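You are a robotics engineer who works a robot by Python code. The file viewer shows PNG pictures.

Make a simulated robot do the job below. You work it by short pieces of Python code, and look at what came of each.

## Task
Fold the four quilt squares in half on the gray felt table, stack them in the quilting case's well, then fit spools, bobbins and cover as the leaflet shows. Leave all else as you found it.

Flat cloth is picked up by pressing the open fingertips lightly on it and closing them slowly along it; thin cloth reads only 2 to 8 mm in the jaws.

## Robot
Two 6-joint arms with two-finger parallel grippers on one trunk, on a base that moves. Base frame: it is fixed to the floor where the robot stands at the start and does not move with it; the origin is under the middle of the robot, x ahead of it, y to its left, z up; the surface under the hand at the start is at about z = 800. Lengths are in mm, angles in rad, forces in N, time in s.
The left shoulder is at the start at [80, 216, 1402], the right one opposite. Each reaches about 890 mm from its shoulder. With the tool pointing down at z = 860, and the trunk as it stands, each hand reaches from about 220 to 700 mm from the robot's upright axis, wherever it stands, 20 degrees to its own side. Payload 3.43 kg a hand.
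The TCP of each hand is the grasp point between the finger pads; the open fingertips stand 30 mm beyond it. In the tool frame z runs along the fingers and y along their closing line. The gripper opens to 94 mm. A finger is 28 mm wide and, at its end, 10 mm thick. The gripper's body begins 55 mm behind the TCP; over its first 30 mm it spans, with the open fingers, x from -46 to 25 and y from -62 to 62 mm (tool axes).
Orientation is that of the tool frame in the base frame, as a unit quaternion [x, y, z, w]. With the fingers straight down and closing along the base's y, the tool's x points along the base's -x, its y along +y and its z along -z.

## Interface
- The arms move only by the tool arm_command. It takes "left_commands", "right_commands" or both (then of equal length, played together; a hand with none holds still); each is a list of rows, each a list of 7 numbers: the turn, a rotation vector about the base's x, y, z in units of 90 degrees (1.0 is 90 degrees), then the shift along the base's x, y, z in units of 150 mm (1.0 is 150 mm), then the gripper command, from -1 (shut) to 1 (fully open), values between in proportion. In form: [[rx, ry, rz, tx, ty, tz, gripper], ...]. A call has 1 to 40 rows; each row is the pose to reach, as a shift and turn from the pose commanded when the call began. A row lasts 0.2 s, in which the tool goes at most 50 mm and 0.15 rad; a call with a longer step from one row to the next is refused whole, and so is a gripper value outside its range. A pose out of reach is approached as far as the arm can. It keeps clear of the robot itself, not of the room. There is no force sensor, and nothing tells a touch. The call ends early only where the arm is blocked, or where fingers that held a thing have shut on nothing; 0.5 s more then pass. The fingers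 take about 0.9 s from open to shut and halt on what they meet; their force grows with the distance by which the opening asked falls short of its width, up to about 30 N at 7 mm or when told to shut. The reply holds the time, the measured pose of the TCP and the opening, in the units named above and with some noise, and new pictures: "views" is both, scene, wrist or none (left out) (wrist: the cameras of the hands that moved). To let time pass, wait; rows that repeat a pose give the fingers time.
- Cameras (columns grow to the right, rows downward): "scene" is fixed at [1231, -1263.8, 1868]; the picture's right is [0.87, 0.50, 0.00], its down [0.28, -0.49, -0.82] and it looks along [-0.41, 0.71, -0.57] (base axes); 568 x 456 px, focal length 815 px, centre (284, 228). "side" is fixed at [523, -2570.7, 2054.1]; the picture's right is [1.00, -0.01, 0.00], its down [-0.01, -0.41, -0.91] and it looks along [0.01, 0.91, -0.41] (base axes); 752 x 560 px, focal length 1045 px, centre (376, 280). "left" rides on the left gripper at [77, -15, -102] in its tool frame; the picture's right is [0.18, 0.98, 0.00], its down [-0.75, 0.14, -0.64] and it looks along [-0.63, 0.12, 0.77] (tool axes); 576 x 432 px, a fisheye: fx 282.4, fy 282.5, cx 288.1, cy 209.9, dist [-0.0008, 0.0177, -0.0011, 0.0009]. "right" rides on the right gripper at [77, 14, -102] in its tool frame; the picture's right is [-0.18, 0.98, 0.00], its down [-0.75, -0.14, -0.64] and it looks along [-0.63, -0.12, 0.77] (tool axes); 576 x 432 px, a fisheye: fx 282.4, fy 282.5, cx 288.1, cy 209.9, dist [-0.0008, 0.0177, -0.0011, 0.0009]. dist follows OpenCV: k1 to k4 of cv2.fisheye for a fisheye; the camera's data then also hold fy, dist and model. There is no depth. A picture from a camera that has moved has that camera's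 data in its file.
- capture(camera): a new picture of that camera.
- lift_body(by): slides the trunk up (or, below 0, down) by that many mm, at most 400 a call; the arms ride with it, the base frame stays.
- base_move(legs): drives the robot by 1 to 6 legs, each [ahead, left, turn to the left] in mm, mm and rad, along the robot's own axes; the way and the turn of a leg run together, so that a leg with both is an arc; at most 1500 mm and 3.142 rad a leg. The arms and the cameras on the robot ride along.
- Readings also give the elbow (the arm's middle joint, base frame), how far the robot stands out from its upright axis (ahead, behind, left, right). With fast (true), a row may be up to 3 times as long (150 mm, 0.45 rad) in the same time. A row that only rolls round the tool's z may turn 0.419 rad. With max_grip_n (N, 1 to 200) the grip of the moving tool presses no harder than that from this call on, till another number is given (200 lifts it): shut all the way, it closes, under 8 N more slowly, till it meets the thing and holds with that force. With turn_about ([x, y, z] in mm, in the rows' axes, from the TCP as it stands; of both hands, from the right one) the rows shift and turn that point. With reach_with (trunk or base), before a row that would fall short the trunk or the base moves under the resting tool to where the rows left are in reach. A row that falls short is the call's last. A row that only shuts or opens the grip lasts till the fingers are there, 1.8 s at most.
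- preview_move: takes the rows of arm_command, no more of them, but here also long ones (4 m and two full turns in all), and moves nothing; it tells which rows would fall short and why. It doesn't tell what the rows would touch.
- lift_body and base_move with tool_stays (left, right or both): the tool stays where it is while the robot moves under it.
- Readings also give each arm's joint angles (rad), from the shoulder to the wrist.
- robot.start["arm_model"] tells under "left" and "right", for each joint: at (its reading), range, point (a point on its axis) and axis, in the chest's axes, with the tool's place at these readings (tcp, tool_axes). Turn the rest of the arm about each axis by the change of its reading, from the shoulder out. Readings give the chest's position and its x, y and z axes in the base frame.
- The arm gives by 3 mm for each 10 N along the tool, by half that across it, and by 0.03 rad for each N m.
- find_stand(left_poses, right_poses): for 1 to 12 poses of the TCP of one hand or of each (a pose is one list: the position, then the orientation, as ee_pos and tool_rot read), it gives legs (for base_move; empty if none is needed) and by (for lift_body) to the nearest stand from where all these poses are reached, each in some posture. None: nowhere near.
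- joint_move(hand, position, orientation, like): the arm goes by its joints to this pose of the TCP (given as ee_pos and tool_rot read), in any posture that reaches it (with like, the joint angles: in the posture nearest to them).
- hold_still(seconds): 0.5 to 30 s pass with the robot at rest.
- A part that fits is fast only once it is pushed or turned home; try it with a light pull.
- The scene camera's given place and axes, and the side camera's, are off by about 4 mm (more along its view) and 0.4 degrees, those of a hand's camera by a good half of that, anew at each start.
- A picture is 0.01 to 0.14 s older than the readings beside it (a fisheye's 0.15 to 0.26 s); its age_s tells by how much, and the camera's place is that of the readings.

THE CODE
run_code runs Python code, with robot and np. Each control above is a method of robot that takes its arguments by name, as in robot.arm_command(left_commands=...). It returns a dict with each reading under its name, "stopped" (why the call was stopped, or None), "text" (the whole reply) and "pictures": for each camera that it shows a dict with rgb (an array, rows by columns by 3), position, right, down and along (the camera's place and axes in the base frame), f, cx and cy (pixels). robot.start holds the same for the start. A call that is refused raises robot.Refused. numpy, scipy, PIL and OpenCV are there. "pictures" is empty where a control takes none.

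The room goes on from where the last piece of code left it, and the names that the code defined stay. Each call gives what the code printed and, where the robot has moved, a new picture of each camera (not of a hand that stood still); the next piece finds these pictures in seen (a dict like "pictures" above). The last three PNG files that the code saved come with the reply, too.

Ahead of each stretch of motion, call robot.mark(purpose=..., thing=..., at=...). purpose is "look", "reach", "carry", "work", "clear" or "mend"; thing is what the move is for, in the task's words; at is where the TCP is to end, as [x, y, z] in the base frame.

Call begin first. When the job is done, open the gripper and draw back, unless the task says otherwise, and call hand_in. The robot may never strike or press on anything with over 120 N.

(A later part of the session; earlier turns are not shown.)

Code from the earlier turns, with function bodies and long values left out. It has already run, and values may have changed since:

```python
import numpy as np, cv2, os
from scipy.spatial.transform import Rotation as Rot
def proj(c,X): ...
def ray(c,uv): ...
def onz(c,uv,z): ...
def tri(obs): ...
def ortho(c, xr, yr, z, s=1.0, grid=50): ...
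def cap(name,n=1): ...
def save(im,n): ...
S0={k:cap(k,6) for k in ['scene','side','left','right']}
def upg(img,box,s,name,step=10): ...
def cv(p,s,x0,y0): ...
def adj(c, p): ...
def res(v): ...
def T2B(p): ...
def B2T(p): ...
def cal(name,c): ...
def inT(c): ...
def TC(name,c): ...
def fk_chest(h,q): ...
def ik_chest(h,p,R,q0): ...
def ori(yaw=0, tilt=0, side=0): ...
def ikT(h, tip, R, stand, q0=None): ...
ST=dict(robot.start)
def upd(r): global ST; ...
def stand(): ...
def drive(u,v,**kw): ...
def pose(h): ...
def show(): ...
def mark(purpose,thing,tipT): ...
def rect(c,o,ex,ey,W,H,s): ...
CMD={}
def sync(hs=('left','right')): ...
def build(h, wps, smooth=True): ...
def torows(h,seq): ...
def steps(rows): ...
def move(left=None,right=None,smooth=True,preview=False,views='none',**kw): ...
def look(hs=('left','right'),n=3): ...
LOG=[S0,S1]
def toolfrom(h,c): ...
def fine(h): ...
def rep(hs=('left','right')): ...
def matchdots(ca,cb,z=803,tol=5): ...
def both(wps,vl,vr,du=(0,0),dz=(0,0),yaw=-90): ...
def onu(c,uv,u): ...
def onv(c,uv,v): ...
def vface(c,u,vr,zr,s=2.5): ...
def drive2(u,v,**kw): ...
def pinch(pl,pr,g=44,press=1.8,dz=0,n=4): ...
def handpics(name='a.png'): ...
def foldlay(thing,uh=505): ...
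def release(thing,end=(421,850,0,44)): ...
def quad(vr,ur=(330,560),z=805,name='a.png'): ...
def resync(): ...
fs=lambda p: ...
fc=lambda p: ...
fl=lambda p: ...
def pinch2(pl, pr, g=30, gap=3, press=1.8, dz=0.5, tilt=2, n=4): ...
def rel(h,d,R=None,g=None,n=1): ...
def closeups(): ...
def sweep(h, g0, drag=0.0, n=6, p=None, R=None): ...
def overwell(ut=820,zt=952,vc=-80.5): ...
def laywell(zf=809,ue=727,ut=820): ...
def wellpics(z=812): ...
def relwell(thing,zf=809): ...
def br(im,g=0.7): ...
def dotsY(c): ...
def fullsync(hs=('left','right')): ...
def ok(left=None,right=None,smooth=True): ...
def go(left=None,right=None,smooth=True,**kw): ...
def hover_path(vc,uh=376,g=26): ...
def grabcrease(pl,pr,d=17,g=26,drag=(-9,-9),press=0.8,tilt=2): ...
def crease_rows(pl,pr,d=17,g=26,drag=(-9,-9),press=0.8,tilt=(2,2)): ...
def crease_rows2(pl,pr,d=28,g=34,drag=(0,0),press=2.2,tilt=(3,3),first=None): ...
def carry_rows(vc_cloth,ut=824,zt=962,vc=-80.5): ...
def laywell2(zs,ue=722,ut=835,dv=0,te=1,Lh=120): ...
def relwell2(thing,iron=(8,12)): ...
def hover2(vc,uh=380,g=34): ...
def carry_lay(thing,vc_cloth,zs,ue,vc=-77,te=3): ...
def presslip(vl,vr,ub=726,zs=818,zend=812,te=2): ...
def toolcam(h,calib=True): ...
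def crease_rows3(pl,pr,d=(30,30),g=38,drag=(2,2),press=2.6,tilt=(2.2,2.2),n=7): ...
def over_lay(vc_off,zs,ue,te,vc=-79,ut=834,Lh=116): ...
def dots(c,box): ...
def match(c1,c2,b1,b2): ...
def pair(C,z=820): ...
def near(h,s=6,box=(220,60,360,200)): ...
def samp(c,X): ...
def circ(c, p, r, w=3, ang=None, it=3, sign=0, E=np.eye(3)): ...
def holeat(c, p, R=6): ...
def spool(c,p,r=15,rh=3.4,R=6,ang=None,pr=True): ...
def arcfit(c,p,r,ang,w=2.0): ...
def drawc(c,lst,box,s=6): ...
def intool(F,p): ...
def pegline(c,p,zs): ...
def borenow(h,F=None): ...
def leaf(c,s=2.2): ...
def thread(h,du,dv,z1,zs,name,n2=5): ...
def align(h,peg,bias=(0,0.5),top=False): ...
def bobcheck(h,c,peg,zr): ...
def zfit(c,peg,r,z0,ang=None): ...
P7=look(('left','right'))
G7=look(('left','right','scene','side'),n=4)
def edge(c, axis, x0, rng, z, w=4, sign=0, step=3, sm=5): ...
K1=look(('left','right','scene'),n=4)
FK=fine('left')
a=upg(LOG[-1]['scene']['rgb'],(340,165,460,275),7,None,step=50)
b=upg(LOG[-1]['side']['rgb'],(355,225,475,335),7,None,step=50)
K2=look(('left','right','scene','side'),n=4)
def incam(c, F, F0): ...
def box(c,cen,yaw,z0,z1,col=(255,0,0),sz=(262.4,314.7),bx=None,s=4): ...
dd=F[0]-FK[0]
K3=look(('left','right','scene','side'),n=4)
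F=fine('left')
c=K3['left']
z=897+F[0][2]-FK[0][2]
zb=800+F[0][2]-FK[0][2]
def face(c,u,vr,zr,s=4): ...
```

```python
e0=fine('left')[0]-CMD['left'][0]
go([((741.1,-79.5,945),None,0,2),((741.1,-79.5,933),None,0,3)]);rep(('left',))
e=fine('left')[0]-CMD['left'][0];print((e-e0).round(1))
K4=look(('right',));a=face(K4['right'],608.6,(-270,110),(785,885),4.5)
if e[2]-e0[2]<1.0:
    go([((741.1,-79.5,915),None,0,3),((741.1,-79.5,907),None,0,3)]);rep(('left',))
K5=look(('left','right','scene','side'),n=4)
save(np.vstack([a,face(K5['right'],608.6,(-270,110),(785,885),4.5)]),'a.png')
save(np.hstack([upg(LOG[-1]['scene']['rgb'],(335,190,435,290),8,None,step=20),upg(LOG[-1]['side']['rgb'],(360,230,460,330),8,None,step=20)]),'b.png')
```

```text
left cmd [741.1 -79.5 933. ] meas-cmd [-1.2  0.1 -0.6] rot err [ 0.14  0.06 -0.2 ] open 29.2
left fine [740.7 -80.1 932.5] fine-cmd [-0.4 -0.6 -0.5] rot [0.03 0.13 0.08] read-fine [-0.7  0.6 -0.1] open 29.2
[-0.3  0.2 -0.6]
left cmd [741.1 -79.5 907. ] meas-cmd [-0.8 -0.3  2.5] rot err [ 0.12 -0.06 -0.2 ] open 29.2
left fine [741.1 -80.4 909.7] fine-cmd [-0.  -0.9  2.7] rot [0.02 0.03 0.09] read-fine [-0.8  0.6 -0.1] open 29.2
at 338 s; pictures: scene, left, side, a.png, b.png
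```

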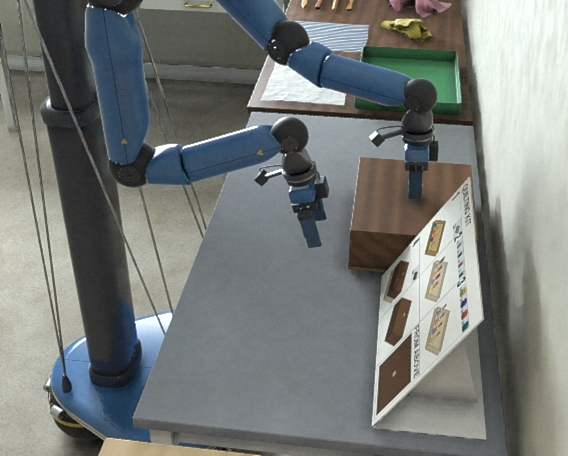

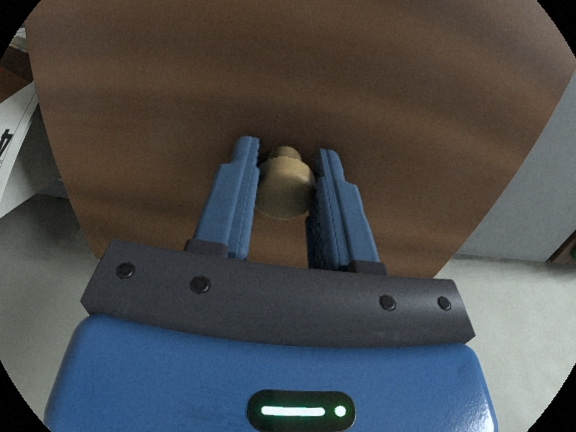

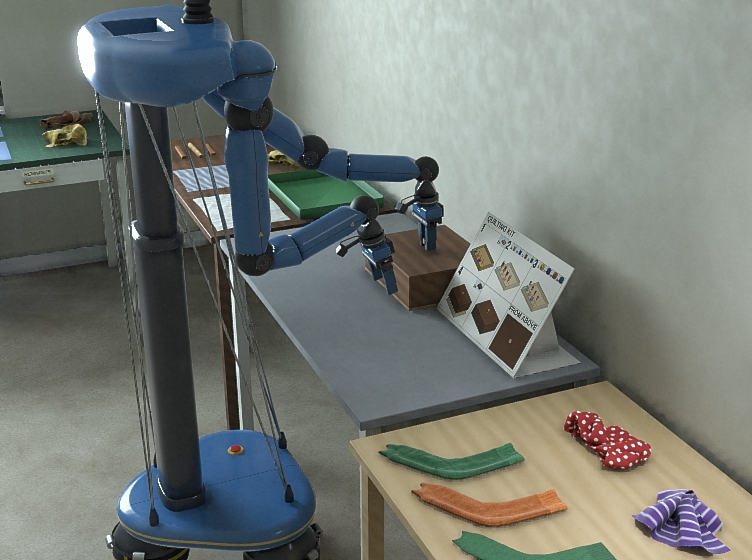

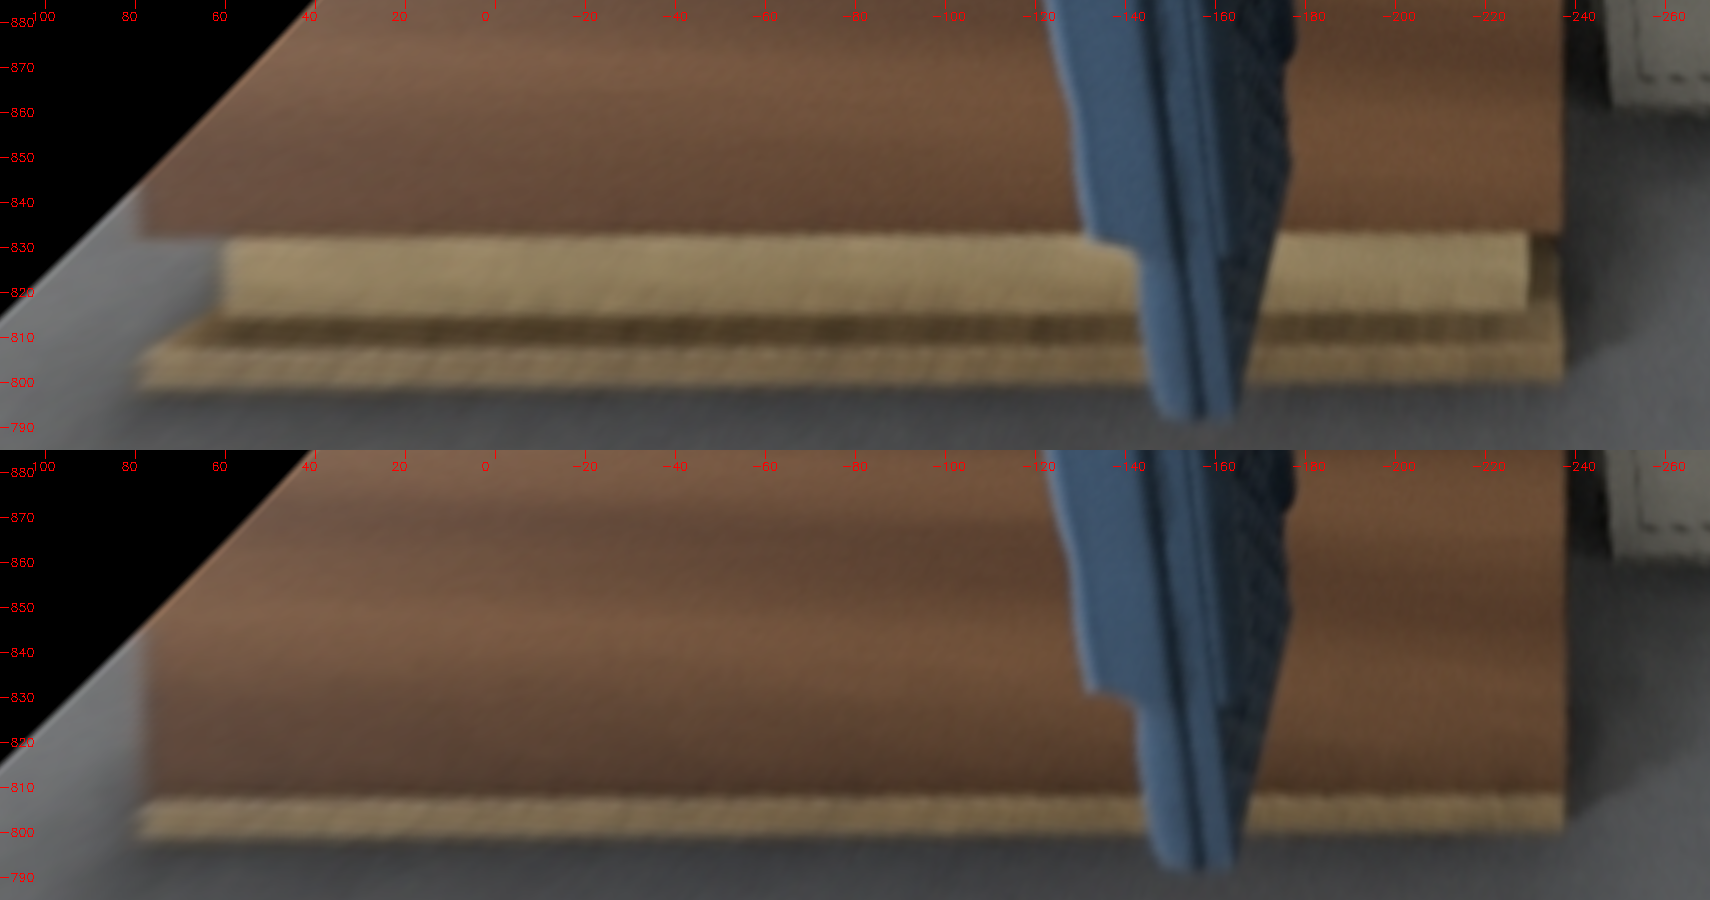

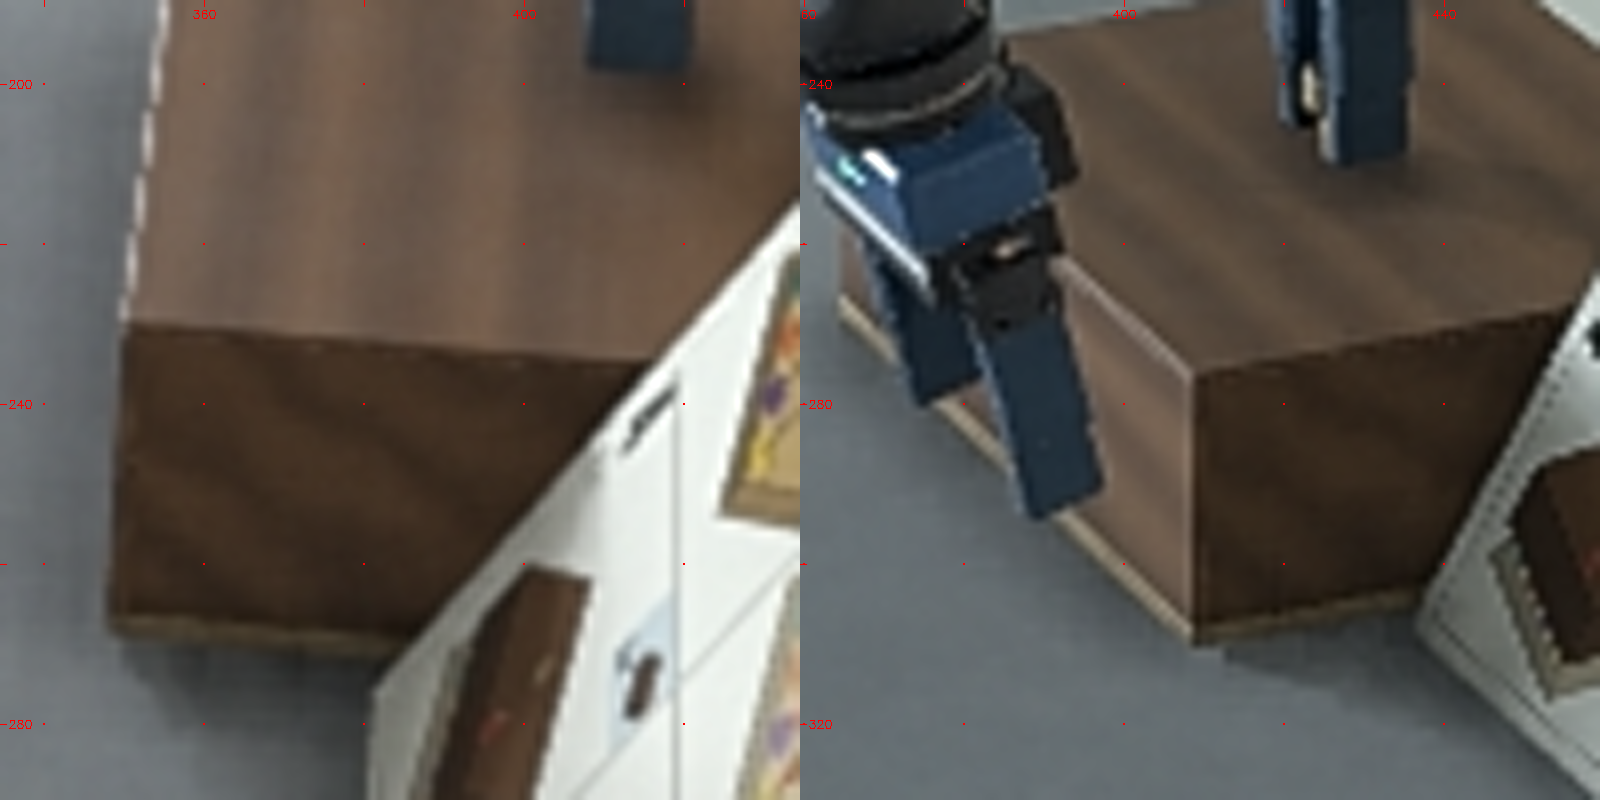

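```python
mark('clear','cover',(545,70,965))
go([((741.1,-79.5,909),None,70,2),(None,None,70,1)] if 0 else [(None,None,70,1)])
go([((739,-79,950),ori(0.35,4),80,3),((690,-45,972),ori(0,8),90,3),((590,35,972),ori(0,13),94,4),((545,70,965),ori(0,15),94,3),(None,None,94,1)])
E=look(('left','right','scene','side'),n=4)
save(face(E['right'],608.6,(-270,110),(785,885),4.5),'a.png')
save(np.hstack([S0['scene']['rgb'] if 'scene' in S0 else robot.start['pictures']['scene']['rgb'],LOG[-1]['scene']['rgb']]),'b.png')
save(np.hstack([robot.start['pictures']['side']['rgb'] if 'side' in robot.start['pictures'] else S0['side']['rgb'],LOG[-1]['side']['rgb']]),'c.png')
print(ST['left_opening'],ST['right_opening'])
```

```text
left cmd [741.1 -79.5 907. ] meas-cmd [-1.5 -0.4 -0.2] rot err [ 0.12 -0.06 -0.2 ] open 70.2
left cmd [545.  70. 965.] meas-cmd [-1.6  0.7 -1.1] rot err [ 0.12 -0.13 -0.11] open 94.0
94.0 87.8
at 343 s; pictures: scene, left, side, a.png, b.png, c.png
```

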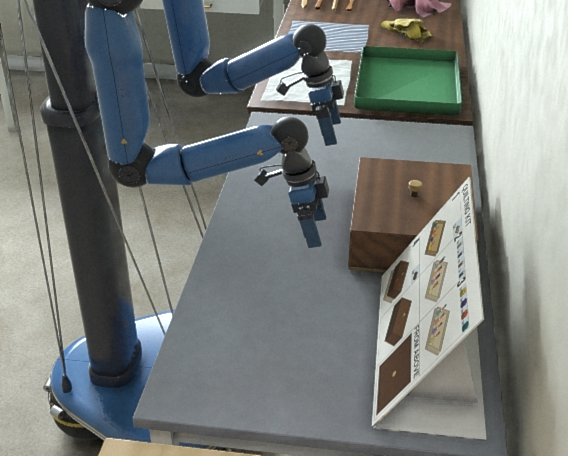

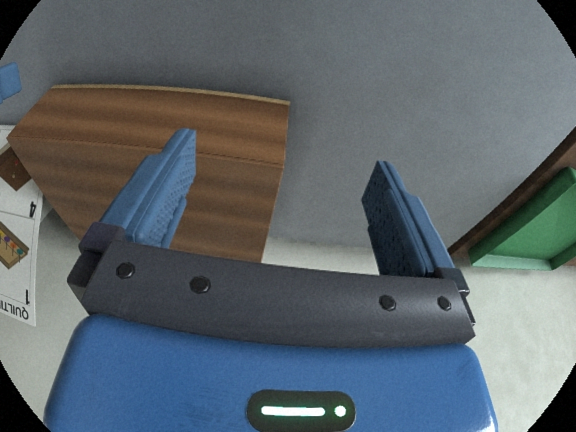

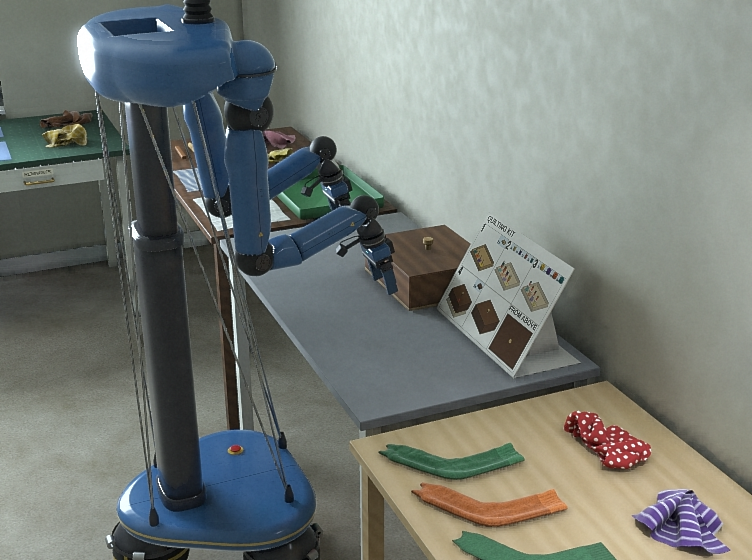

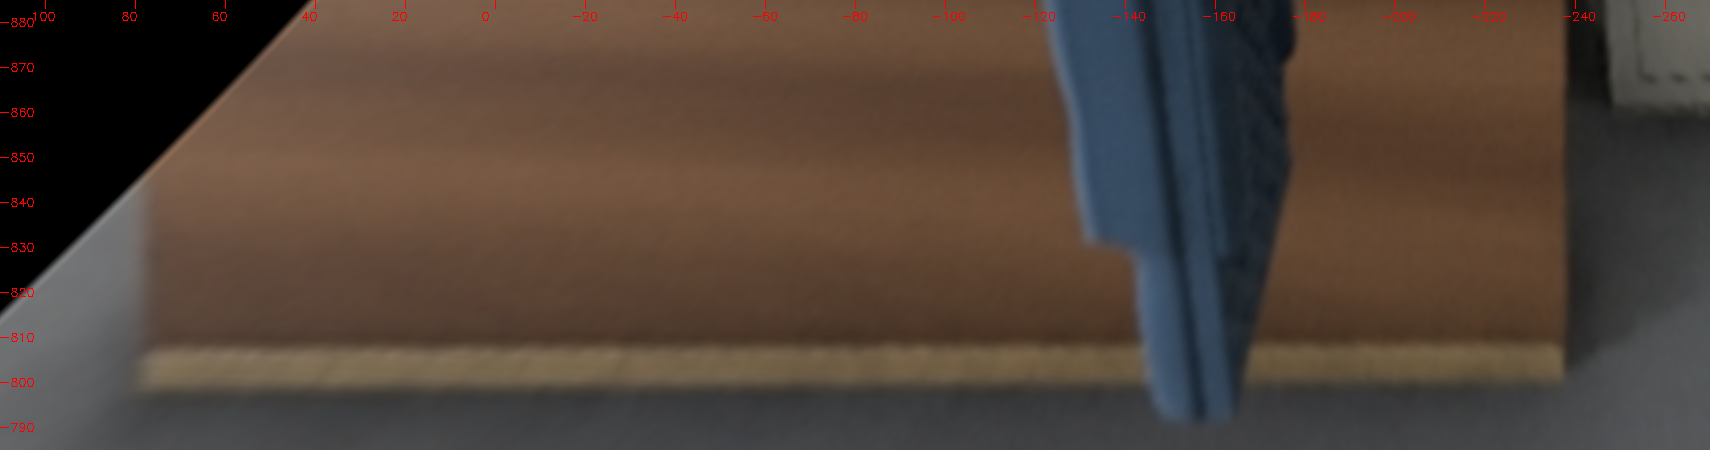

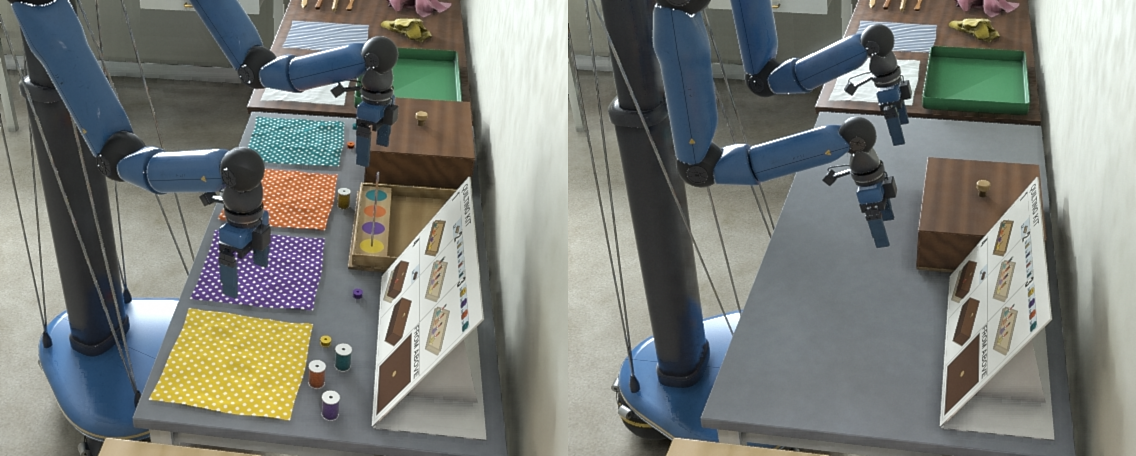

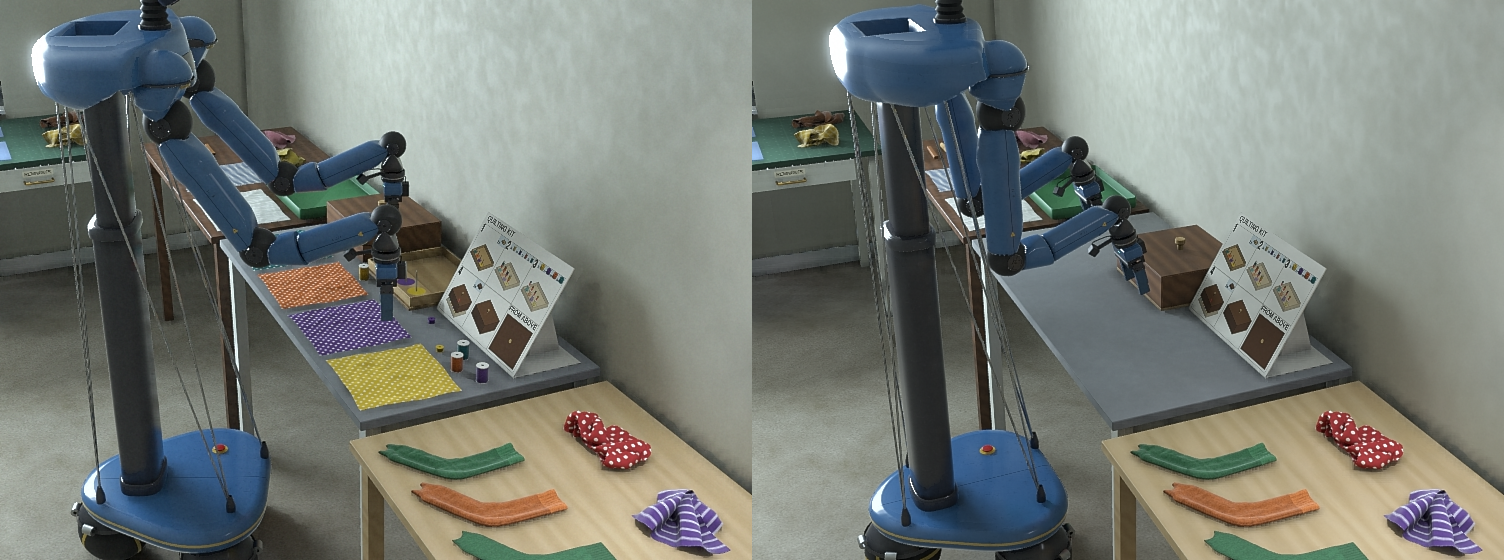

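```python
mark('clear','quilting case',(480,-235,935))
go(right=[((480,-235,935),ori(0,20),94,4)])
print(ST['left_opening'],ST['right_opening'])
```

```text
right cmd [ 480. -235.  935.] meas-cmd [-0.1  1.   0.4] rot err [0.39 0.33 0.07] open 92.8
94.0 92.8
at 344 s; pictures: scene, right, side
```

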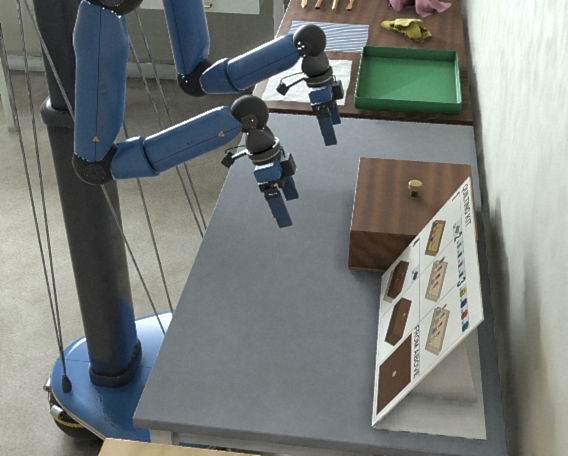

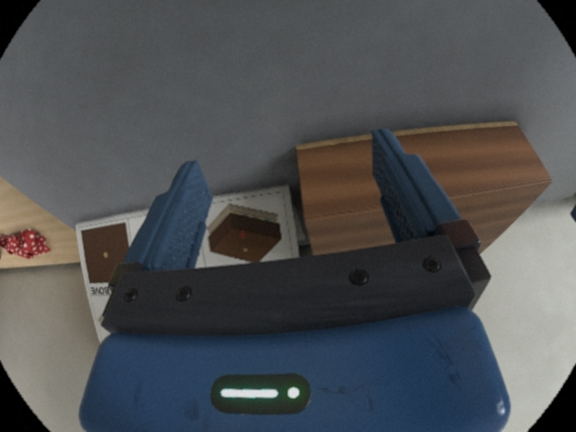

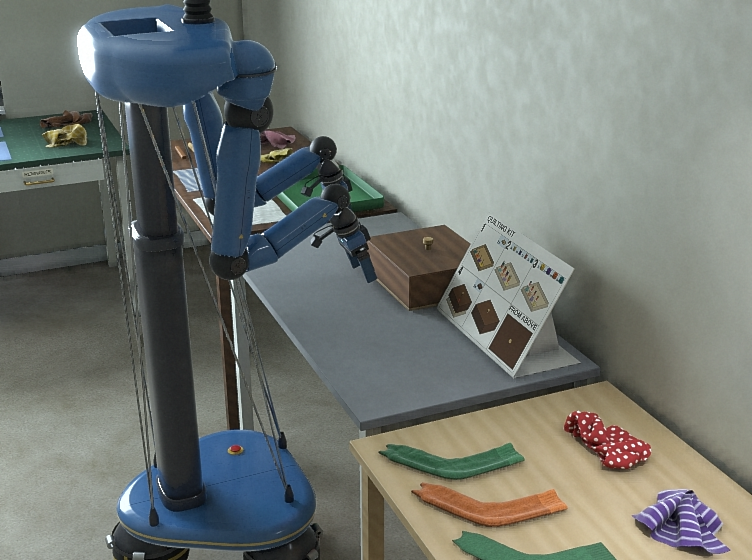

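Request:
hand_in()

```text
Handed in.
```

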